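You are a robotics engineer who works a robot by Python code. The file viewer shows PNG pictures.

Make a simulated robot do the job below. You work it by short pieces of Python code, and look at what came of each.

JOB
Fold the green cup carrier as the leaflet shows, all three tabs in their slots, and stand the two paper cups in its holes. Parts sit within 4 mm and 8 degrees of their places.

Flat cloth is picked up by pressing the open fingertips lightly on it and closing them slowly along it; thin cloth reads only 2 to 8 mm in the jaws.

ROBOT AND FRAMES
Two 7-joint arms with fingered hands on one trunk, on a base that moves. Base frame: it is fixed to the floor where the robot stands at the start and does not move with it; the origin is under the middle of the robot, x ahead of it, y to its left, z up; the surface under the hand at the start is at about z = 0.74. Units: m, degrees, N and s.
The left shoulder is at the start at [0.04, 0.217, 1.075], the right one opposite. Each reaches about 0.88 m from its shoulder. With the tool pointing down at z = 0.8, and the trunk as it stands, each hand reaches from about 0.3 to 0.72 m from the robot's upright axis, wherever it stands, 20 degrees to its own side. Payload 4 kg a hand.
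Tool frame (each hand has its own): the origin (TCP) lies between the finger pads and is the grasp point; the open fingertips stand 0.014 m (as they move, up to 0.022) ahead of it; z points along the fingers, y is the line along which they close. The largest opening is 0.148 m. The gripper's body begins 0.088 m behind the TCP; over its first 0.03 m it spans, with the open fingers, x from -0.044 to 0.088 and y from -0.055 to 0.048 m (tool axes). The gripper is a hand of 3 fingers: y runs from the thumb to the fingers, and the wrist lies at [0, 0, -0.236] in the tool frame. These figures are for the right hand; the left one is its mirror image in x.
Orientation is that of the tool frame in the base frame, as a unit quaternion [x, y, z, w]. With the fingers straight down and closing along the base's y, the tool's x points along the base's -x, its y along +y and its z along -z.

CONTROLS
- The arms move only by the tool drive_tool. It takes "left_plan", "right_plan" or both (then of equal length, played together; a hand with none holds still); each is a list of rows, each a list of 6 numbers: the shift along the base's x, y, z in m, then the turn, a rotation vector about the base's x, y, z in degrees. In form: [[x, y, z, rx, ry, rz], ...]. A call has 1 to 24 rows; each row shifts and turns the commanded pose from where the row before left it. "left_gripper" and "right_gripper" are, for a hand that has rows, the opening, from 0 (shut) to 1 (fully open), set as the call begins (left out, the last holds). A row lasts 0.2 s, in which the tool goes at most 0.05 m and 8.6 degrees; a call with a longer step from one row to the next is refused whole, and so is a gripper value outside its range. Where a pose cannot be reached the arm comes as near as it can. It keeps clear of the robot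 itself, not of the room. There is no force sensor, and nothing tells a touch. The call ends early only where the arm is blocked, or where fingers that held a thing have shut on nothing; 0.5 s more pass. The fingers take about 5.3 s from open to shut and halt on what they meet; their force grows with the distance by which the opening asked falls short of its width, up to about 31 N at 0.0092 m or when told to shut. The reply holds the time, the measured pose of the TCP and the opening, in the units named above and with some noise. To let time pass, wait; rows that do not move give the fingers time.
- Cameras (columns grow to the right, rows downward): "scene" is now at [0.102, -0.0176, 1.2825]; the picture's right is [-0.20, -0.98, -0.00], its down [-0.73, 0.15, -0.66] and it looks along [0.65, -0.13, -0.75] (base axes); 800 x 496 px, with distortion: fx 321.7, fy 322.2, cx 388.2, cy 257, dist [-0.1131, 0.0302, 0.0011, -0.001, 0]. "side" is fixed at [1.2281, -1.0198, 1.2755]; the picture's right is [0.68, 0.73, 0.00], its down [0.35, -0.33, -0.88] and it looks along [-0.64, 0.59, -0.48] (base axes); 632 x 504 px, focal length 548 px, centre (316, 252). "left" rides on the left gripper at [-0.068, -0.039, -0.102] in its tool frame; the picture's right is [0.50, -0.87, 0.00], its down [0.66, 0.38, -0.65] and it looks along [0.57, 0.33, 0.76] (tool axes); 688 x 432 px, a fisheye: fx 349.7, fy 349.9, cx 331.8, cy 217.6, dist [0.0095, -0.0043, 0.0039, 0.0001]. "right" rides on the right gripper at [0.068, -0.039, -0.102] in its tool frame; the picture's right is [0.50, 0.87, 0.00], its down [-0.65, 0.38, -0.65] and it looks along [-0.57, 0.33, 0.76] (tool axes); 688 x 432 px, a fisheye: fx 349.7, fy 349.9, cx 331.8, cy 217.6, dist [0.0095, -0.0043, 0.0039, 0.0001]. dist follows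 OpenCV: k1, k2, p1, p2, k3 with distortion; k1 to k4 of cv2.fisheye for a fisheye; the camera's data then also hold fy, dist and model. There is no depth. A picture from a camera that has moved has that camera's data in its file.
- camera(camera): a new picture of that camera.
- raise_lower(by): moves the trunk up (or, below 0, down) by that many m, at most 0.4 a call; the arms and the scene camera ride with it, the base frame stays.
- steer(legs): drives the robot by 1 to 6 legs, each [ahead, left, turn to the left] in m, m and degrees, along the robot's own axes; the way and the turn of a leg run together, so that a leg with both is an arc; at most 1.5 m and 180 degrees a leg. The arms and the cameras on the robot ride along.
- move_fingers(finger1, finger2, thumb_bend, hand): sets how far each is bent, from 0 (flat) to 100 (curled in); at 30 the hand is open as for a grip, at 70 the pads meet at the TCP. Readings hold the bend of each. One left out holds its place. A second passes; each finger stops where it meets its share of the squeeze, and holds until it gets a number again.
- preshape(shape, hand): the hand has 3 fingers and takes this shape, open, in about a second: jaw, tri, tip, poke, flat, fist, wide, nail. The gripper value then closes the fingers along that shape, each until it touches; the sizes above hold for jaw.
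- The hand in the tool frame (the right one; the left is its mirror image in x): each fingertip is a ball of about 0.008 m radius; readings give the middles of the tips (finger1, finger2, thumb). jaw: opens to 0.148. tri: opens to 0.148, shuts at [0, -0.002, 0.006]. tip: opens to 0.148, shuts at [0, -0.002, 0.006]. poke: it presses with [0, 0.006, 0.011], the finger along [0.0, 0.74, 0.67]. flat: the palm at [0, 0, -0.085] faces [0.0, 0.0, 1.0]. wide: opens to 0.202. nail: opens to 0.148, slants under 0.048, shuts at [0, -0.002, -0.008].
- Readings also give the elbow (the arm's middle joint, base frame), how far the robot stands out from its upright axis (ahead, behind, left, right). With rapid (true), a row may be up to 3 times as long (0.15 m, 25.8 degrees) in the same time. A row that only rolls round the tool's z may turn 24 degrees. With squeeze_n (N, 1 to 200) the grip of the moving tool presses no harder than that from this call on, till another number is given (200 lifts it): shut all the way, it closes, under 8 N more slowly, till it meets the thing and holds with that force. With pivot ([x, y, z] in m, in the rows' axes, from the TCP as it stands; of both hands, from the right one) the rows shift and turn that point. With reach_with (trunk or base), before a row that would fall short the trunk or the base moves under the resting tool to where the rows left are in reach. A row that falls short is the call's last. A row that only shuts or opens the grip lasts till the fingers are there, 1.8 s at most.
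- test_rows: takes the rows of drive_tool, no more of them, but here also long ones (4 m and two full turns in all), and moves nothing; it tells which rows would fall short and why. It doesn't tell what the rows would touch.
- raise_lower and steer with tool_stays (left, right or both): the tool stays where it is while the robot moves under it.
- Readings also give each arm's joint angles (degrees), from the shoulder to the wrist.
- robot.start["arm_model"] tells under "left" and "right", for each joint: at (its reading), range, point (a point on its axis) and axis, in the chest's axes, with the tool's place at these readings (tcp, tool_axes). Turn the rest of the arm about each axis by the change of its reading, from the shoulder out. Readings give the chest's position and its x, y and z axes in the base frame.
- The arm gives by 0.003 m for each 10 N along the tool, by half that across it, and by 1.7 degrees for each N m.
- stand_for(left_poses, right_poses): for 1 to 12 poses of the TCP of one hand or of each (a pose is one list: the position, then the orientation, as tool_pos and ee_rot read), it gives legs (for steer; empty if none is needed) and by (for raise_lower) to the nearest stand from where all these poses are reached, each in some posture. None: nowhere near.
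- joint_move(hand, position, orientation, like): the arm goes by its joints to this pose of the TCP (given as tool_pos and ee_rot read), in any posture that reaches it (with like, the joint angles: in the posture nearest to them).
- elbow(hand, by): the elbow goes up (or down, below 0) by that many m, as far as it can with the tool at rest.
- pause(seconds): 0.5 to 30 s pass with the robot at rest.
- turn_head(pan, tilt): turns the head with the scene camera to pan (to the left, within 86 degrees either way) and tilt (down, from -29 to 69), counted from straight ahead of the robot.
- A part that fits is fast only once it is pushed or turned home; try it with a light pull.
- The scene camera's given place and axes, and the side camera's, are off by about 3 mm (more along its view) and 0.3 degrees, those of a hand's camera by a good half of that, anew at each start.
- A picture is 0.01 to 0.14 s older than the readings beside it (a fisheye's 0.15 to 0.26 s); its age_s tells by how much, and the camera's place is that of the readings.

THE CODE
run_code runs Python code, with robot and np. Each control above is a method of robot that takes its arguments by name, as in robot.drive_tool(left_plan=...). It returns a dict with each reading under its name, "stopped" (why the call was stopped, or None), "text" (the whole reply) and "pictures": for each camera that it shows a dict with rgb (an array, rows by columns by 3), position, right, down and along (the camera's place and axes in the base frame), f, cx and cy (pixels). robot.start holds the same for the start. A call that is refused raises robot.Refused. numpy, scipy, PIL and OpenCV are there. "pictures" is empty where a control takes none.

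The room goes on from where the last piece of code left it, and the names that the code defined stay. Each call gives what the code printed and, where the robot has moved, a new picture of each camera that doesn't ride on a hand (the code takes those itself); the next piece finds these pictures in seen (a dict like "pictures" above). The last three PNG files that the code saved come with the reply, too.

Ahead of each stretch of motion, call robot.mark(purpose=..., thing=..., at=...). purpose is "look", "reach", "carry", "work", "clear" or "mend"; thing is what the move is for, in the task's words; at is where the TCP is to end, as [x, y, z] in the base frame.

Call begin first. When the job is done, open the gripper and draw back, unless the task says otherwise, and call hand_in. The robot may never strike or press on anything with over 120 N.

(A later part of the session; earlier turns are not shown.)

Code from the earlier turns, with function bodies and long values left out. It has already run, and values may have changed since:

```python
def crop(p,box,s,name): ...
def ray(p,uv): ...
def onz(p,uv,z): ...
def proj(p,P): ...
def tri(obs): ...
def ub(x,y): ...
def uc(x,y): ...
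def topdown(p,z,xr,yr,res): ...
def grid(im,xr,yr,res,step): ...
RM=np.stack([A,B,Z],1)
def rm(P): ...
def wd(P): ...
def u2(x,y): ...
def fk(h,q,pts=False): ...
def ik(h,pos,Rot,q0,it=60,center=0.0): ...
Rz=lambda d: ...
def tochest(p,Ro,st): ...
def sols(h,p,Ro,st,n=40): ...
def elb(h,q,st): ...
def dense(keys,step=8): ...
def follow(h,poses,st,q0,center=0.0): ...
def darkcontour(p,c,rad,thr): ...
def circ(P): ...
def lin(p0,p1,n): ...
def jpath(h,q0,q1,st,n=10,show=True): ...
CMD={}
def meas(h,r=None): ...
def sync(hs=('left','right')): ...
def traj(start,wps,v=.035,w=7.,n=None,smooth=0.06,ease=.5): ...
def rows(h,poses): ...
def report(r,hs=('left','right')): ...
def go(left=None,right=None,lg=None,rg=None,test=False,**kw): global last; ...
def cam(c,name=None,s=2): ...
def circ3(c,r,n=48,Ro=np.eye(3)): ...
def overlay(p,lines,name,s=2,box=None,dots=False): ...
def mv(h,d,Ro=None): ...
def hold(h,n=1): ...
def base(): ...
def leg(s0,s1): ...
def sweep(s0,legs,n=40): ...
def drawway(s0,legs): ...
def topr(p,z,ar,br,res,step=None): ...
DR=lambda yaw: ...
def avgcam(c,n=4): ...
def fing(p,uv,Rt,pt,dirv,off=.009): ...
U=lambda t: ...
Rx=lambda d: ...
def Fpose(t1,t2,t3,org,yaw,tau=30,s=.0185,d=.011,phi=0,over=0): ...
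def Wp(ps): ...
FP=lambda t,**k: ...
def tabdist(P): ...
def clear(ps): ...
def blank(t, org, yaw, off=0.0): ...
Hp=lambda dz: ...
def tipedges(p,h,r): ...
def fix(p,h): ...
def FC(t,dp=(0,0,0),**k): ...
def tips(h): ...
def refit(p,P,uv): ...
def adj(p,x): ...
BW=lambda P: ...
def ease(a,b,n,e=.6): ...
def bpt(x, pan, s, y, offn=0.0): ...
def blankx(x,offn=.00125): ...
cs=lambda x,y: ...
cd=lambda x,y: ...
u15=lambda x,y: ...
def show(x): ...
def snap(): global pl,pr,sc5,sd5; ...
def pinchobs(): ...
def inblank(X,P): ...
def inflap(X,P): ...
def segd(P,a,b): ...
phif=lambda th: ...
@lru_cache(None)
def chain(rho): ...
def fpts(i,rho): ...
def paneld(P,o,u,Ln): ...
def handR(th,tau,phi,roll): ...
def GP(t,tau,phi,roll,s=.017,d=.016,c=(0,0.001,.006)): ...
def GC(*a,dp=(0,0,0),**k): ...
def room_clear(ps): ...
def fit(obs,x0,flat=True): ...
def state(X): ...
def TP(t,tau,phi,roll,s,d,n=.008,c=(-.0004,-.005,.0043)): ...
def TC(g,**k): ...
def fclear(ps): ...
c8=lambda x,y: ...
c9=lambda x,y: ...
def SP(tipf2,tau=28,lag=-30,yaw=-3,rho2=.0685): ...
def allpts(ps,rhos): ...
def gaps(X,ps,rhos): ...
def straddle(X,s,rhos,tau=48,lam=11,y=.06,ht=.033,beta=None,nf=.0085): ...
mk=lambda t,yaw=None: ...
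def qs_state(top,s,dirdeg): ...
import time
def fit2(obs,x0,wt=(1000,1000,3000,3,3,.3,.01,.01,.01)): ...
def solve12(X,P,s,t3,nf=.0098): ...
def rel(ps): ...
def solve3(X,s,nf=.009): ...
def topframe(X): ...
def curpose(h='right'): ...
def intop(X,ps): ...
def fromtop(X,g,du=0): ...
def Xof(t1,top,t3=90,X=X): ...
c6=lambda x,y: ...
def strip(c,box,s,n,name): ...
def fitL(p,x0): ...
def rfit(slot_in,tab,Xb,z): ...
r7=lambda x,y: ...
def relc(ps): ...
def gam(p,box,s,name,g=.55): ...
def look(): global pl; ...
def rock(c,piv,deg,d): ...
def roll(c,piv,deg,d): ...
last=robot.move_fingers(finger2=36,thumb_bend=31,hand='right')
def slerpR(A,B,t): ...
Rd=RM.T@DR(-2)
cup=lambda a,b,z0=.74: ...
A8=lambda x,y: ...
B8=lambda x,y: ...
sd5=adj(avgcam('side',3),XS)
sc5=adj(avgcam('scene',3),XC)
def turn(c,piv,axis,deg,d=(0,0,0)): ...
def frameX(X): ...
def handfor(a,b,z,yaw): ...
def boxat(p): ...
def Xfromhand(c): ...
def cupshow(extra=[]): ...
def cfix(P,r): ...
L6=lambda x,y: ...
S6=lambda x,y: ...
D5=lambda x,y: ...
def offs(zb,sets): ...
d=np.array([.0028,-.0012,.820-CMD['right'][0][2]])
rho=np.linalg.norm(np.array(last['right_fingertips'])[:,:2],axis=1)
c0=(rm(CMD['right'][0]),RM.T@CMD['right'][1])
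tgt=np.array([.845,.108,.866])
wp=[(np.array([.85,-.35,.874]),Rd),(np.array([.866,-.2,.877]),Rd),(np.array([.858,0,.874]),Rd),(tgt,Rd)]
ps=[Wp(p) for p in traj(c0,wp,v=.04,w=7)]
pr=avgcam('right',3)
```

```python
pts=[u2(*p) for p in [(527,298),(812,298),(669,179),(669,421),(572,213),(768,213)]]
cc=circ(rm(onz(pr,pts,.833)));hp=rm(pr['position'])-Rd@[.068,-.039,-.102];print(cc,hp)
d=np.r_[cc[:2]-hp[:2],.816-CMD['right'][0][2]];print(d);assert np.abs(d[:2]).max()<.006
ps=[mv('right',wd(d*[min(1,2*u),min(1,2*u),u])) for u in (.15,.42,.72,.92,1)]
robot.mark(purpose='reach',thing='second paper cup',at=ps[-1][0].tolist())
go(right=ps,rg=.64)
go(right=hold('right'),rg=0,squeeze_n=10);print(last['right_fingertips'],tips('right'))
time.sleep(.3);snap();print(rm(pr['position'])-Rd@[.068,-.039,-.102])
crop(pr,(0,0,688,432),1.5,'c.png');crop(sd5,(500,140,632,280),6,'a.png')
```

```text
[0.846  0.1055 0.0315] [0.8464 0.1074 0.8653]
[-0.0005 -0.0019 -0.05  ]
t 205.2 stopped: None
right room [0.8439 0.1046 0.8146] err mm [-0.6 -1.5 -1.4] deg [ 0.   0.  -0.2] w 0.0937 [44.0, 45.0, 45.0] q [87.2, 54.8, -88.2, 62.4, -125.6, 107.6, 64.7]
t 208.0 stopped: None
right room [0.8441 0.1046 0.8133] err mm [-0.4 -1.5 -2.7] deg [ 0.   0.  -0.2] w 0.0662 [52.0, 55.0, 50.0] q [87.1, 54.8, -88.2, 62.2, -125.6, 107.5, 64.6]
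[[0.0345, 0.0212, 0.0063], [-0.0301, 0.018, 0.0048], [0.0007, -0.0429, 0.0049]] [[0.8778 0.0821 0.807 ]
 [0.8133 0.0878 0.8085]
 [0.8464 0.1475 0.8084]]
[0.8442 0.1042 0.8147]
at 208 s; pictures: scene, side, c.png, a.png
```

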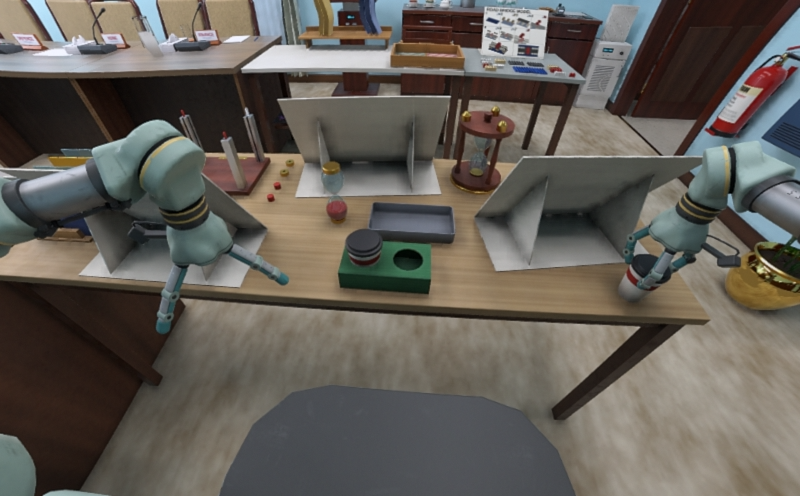

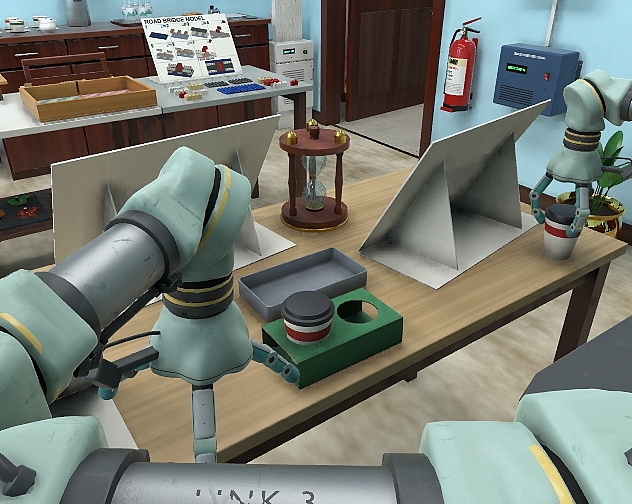

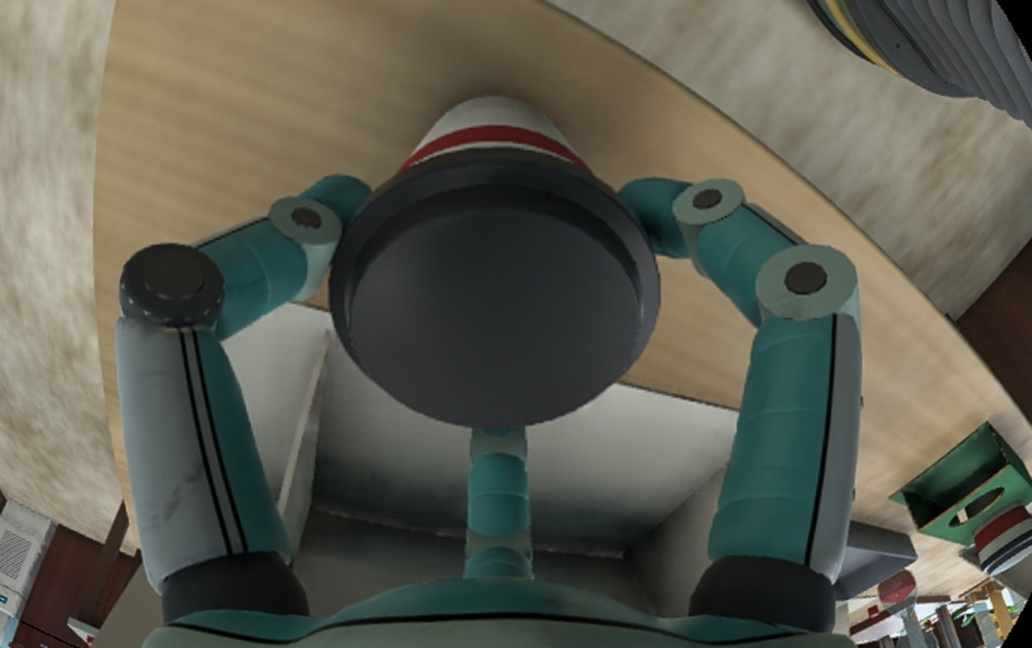

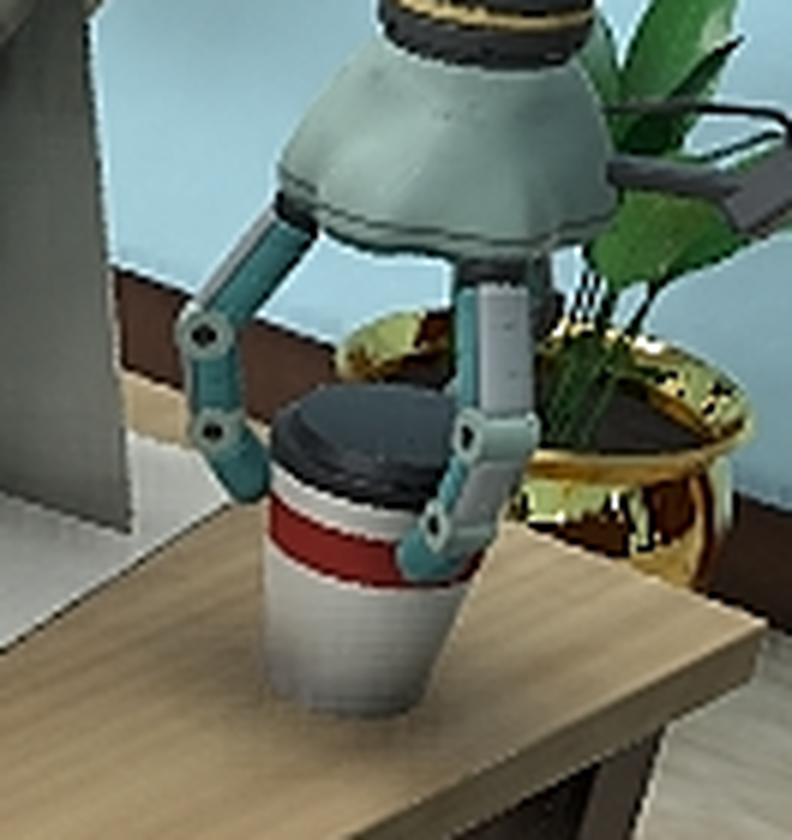

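```python
c0=(rm(CMD['right'][0]),RM.T@CMD['right'][1])
tgt=np.array([.821,-.3945,.872])
wp=[(c0[0]+[0.002,-.005,.03],Rd),(np.array([.858,0,.868]),Rd),(np.array([.866,-.18,.885]),Rd),(np.array([.832,-.35,.885]),Rd),(tgt,Rd)]
ps=[Wp(p) for p in traj(c0,wp,v=.036,w=7,smooth=.04)];print(len(ps))
robot.mark(purpose='carry',thing='second paper cup',at=wd(np.r_[tgt[:2],.817]).tolist())
go(right=ps);print(last['right_fingertips'],tips('right'),rm(np.array(last['right_elbow'])))
time.sleep(.3);snap();cupshow();print(rm(pr['position'])-Rd@[.068,-.039,-.102])
```

```text
19
t 213.3 stopped: None
right room [ 0.8224 -0.3981  0.872 ] err mm [ 1.4 -3.6 -0. ] deg [ 0.1  0.  -0.2] w 0.0659 [52.0, 55.0, 51.0] q [91.3, 4.4, -84.0, 64.6, -131.6, 118.2, 111.7]
[[0.0345, 0.0212, 0.0063], [-0.0308, 0.018, 0.006], [0.0007, -0.0429, 0.0049]] [[ 0.856  -0.4206  0.8657]
 [ 0.7909 -0.4149  0.866 ]
 [ 0.8247 -0.3553  0.8672]] [ 0.9963 -0.1741  1.0839]
[ 0.8214 -0.4001  0.8716]
at 213 s; pictures: scene, side, a.png, b.png, c.png
```

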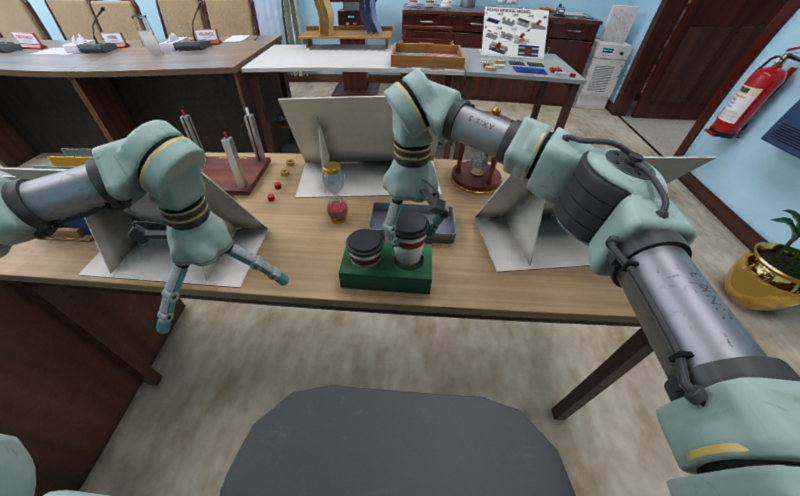

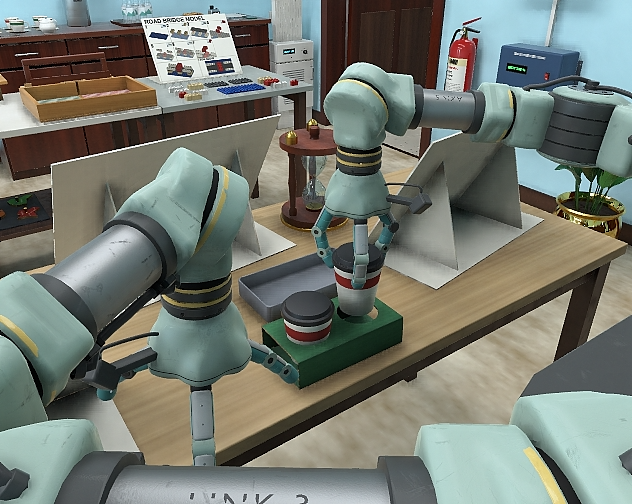

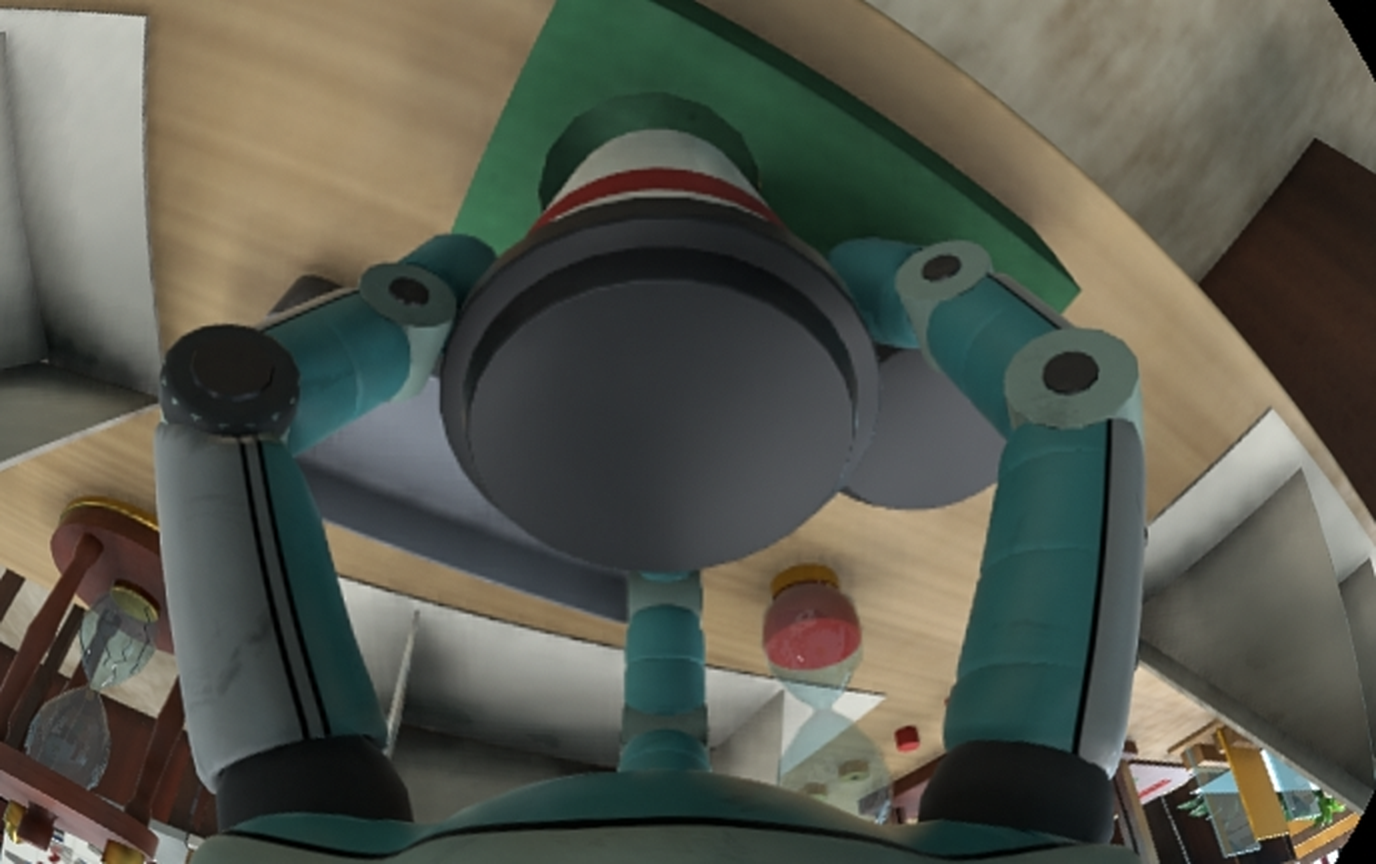

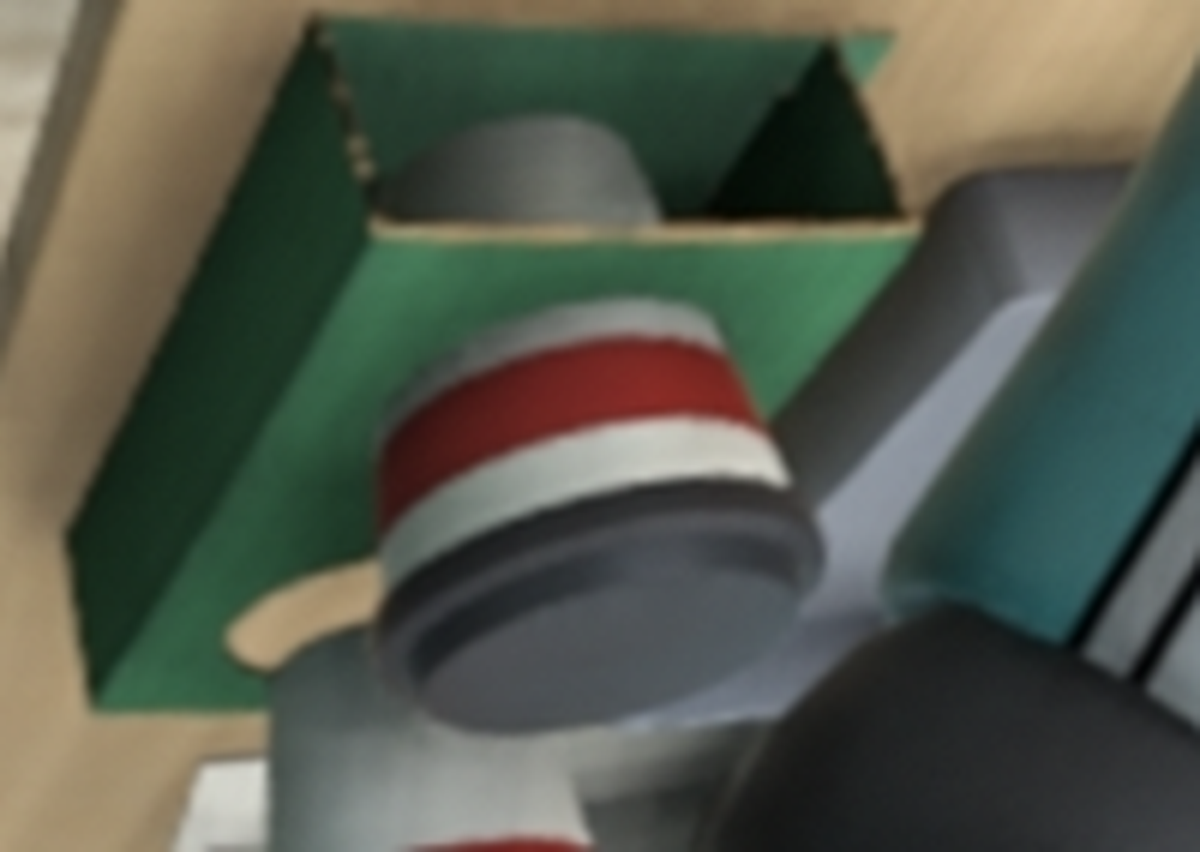

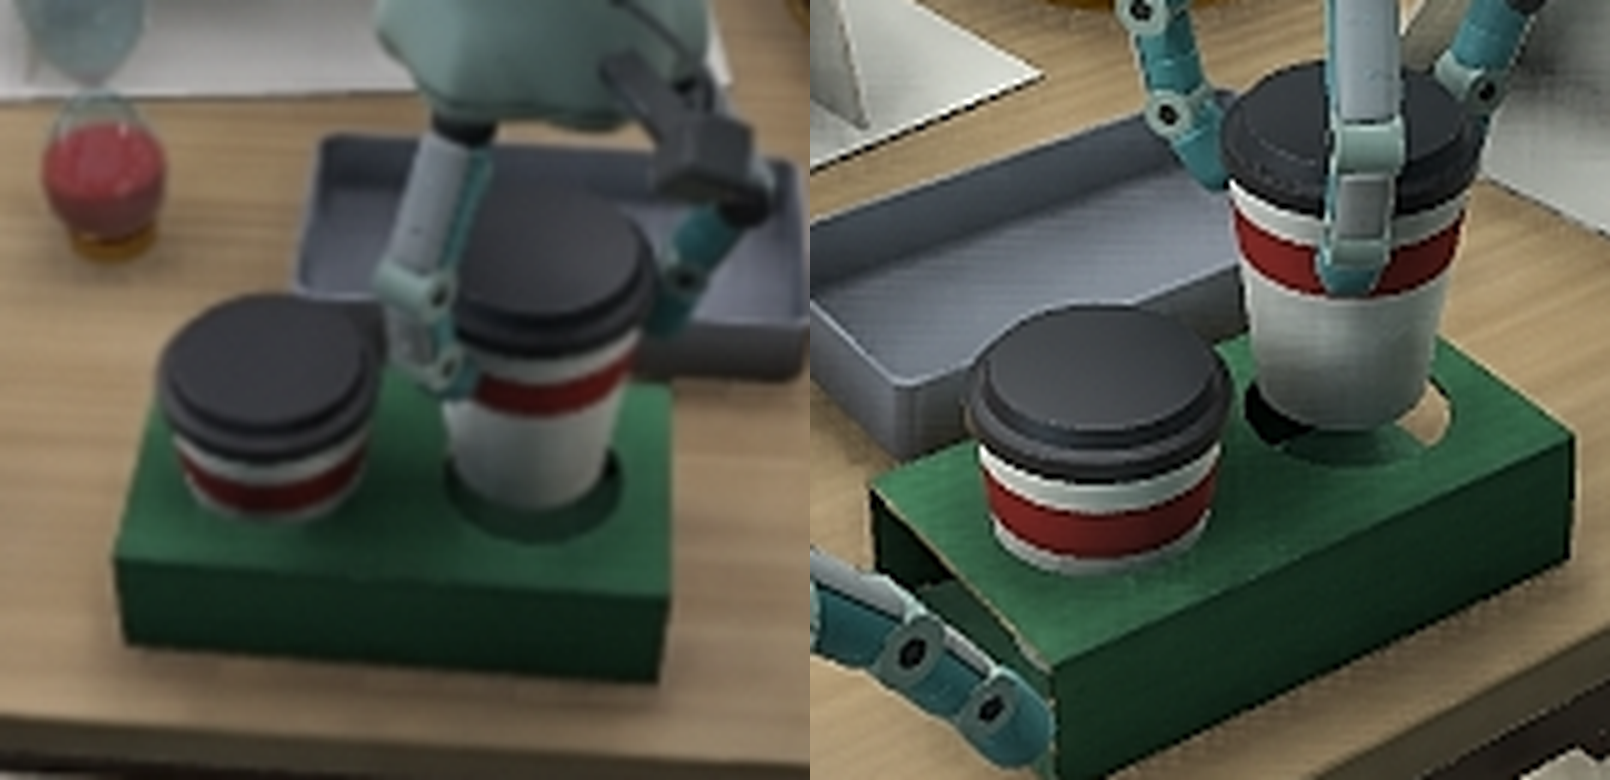

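```python
offs(.7975,[('right',pr,u2,[(539,190),(553,145),(598,106),(652,92),(705,104),(742,138),(759,182)],[(592,150),(620,135),(657,129),(692,136),(724,155)]),
('scene',sc5,S6,[(445,478),(470,525),(535,543),(597,526),(623,480)],[(452,462),(478,495),(530,508),(578,495),(602,468)]),
('side',sd5,D5,[(1243,410),(1275,450),(1350,466),(1420,448),(1452,405)],[(1262,395),(1290,420),(1345,430),(1400,417),(1427,385)])])
```

```text
right hole [ 0.8241 -0.3939  0.0311] cup [ 0.8223 -0.3967  0.0265] cup-hole mm [-0.6 -2.1]
scene hole [ 0.8236 -0.3939  0.0315] cup [ 0.8214 -0.3969  0.0269] cup-hole mm [-1.  -2.7]
side hole [ 0.8227 -0.3946  0.031 ] cup [ 0.8228 -0.3957  0.0261] cup-hole mm [ 0.1 -2.4]
at 213 s; pictures: none, as the robot has not moved
```

```python
want=np.array([.8222,-.3973])
d=np.array([0,-.0005,.846-CMD['right'][0][2]])
go(right=[mv('right',wd(d*u)) for u in (.15,.45,.78,1)])
p_=robot.camera(camera='right')['pictures']['right'];hp=(rm(p_['position'])-Rd@[.068,-.039,-.102]+curpose()[0])/2
d=np.r_[np.clip(.8*(want-hp[:2]),-.003,.003),.817-CMD['right'][0][2]];print(hp,d)
go(right=[mv('right',wd(d*[min(1,3*u),min(1,3*u),u])) for u in (.18,.48,.75,.92,1)]);print(last['right_fingertips'])
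time.sleep(.3);snap();cupshow();print(rm(pr['position'])-Rd@[.068,-.039,-.102])
```

```text
t 214.7 stopped: None
right room [ 0.8229 -0.3964  0.8472] err mm [ 1.9 -1.4  1.2] deg [ 0.1  0.  -0.2] w 0.0651 [52.0, 55.0, 51.0] q [88.5, 5.0, -83.0, 65.8, -133.9, 117.6, 112.4]
[ 0.8222 -0.3973  0.847 ] [-0.    -0.    -0.029]
t 216.0 stopped: None
right room [ 0.8214 -0.3962  0.8174] err mm [ 0.4 -1.2  0.4] deg [ 0.1  0.  -0.2] w 0.0651 [52.0, 55.0, 51.0] q [85.6, 4.6, -83.4, 65.0, -134.9, 114.9, 113.3]
[[0.0345, 0.0212, 0.0063], [-0.0296, 0.0182, 0.0055], [-0.0002, -0.043, 0.0064]]
[ 0.8208 -0.3978  0.8178]
at 216 s; pictures: scene, side, a.png, b.png, c.png
```

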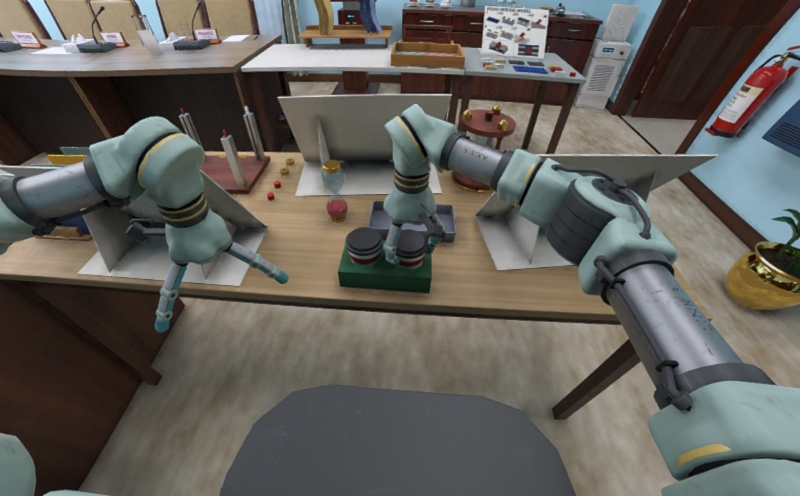

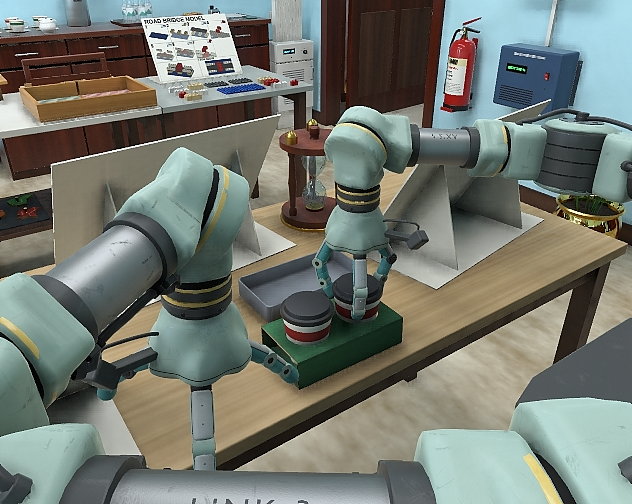

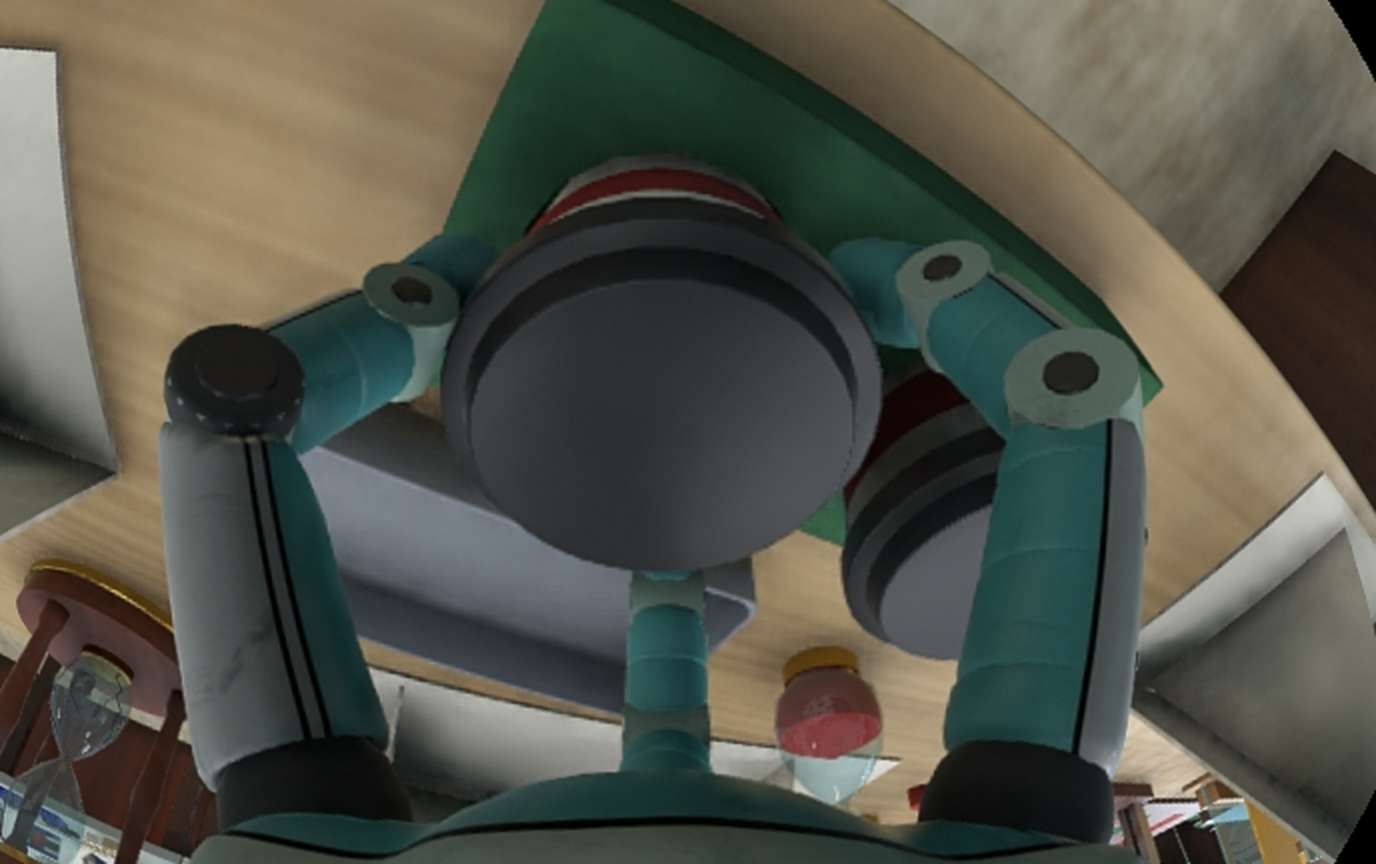

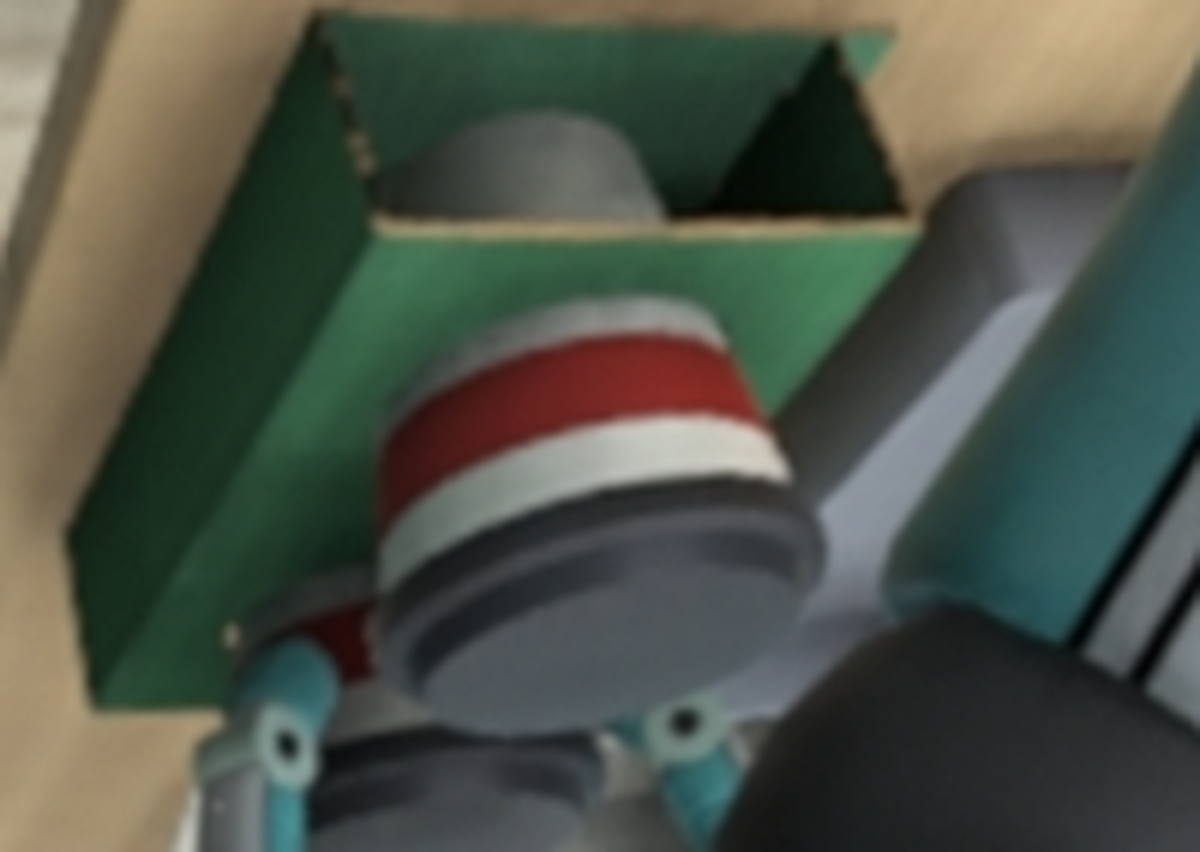

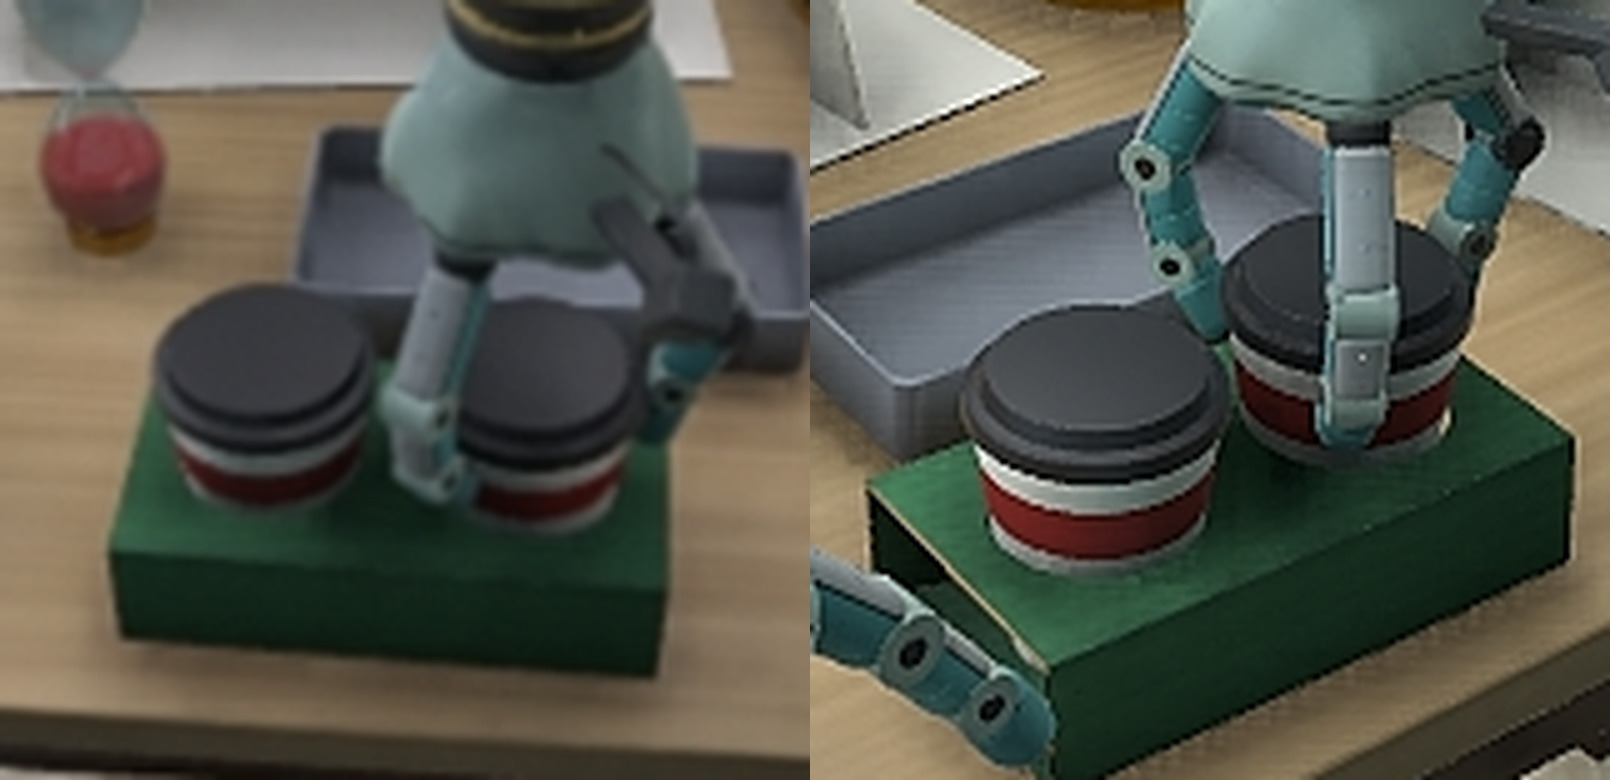

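```python
go(right=[mv('right',wd(np.array([.0003,.001,-.0018])))])
fin=np.array([.97,-.20,.90])
robot.mark(purpose='clear',thing='second paper cup',at=wd(fin).tolist())
go(right=hold('right'),rg=.70);print(last['right_fingertips'])
rho=np.linalg.norm(np.array(last['right_fingertips'])[:,:2],axis=1);print(rho)
if rho.min()>.053:
    c0=rm(CMD['right'][0])
    up=[(c0+d_,Rd) for d_ in np.array([(0,0,.007),(0,0,.02),(0,0,.036),(.003,.004,.052),(.014,.018,.066)])]
    ps=up+[(up[-1][0]+(fin-up[-1][0])*u,Rd) for u in (.15,.33,.52,.70,.85,.95,1)]
    go(right=[Wp(p) for p in ps])
time.sleep(.3);snap();cupshow()
```

```text
t 216.5 stopped: None
right room [ 0.8211 -0.3957  0.8161] err mm [-0.1 -1.7  0.9] deg [ 0.1  0.  -0.2] w 0.0649 [52.0, 55.0, 51.0] q [85.5, 4.9, -83.3, 65.3, -134.9, 114.8, 113.4]
t 217.9 stopped: None
right room [ 0.8211 -0.3951  0.8148] err mm [-0.1 -1.1 -0.4] deg [ 0.1  0.  -0.2] w 0.1012 [42.0, 42.0, 43.0] q [85.3, 4.8, -83.4, 65.1, -135.0, 114.6, 113.4]
[[0.0527, 0.0301, 0.0065], [-0.0502, 0.0306, 0.006], [-0.0003, -0.06, 0.0058]]
[0.0607 0.0588 0.06  ]
t 220.9 stopped: None
right room [ 0.9714 -0.2006  0.9027] err mm [ 1.4 -0.6  2.7] deg [ 0.1  0.  -0.2] w 0.1015 [42.0, 42.0, 43.0] q [91.8, 43.0, -77.6, 117.9, -127.4, 126.6, 122.4]
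at 221 s; pictures: scene, side, a.png, b.png, c.png
```

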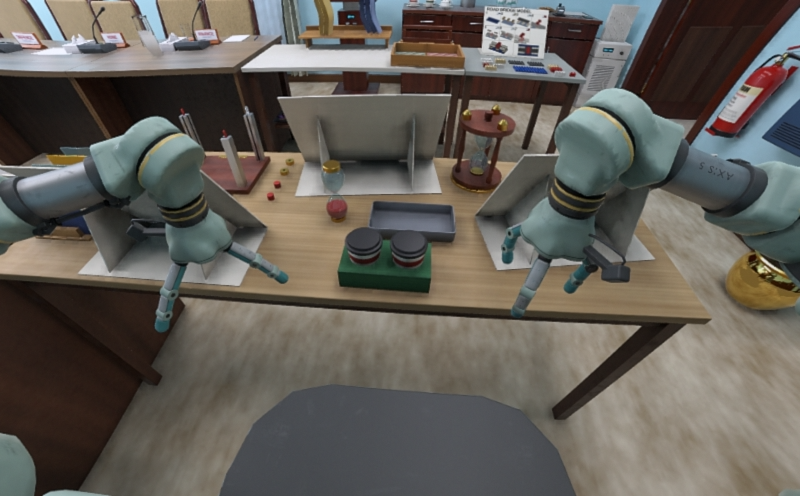

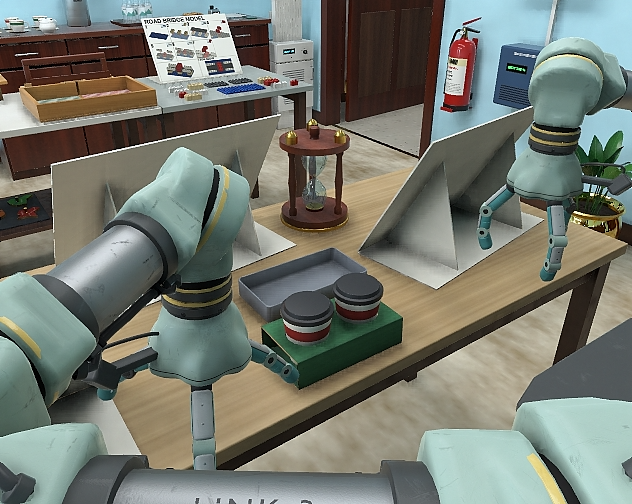

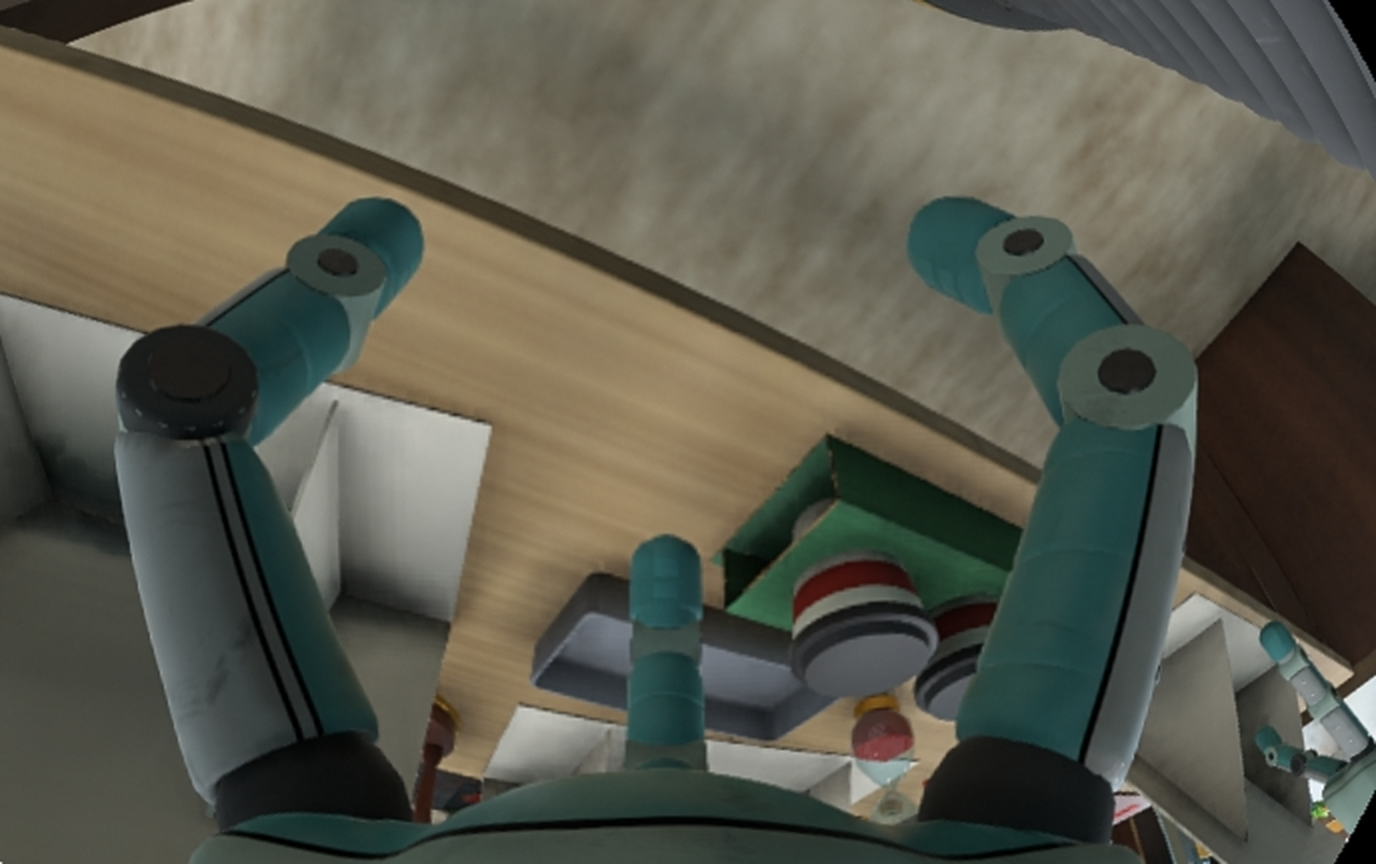

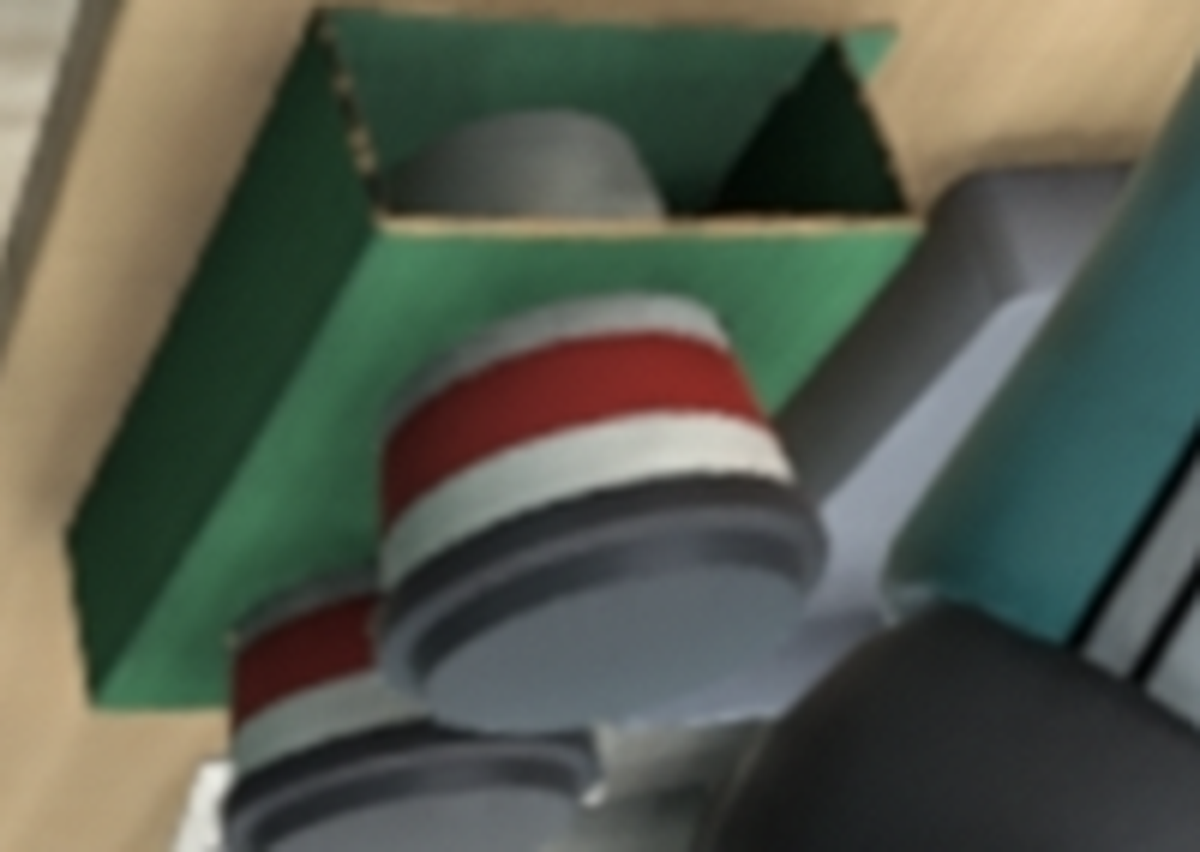

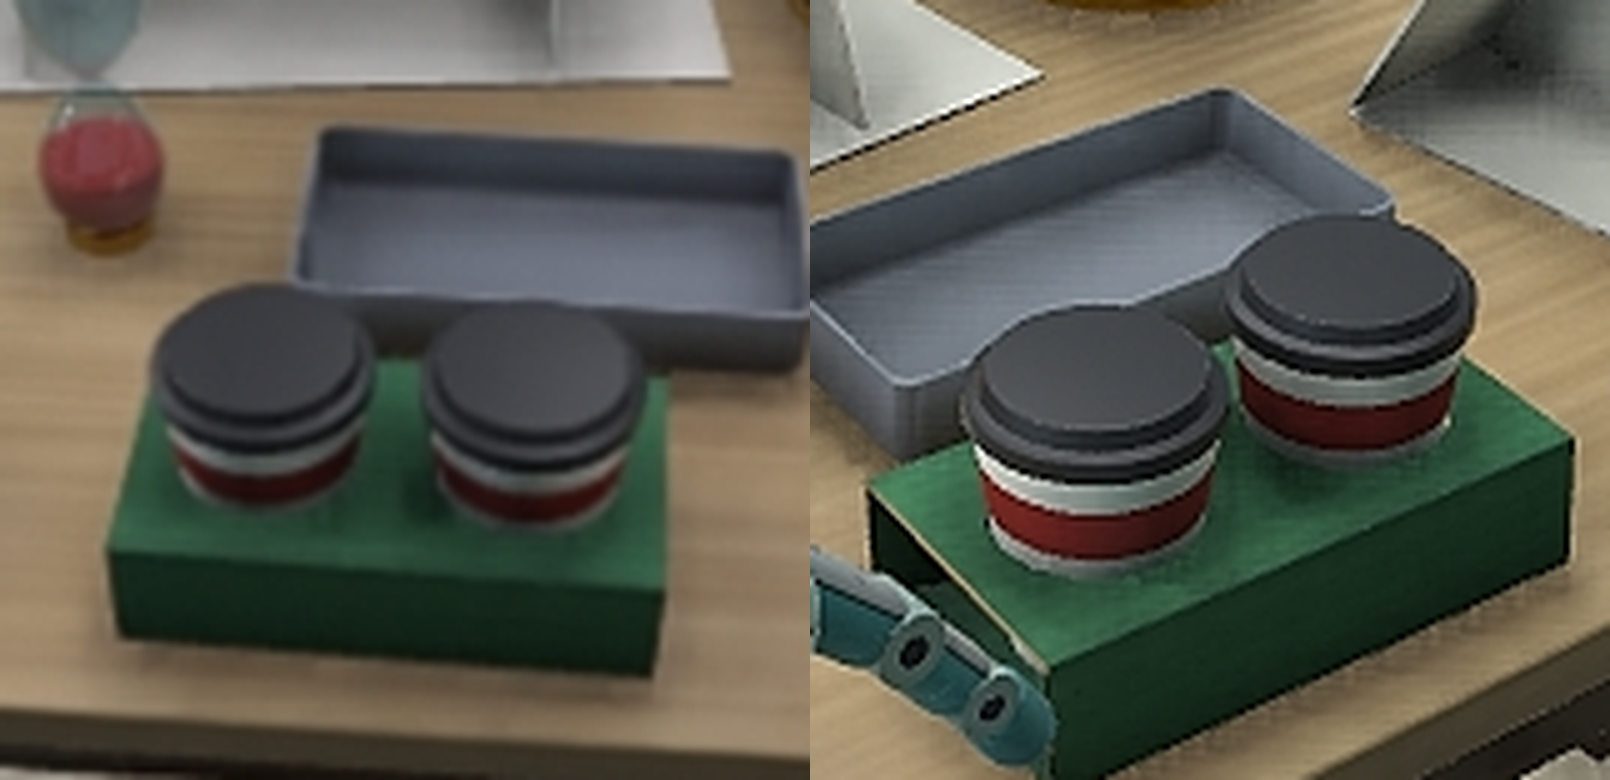

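```python
from PIL import Image
ims={}
for c in ["scene","side","left","right"]:
    r=robot.camera(camera=c)
    ims[c]=r["pictures"][c]["rgb"]
print(r["text"][:1500])
Image.fromarray(ims["scene"]).resize((1600,992),Image.LANCZOS).save("fin_scene.png")
Image.fromarray(ims["side"]).resize((1264,1008),Image.LANCZOS).save("fin_side.png")
Image.fromarray(np.vstack([ims["left"],ims["right"]])).resize((1032,1296),Image.LANCZOS).save("fin_hands.png")
```

```text
taken
at 221 s; pictures: fin_scene.png, fin_side.png, fin_hands.png
```

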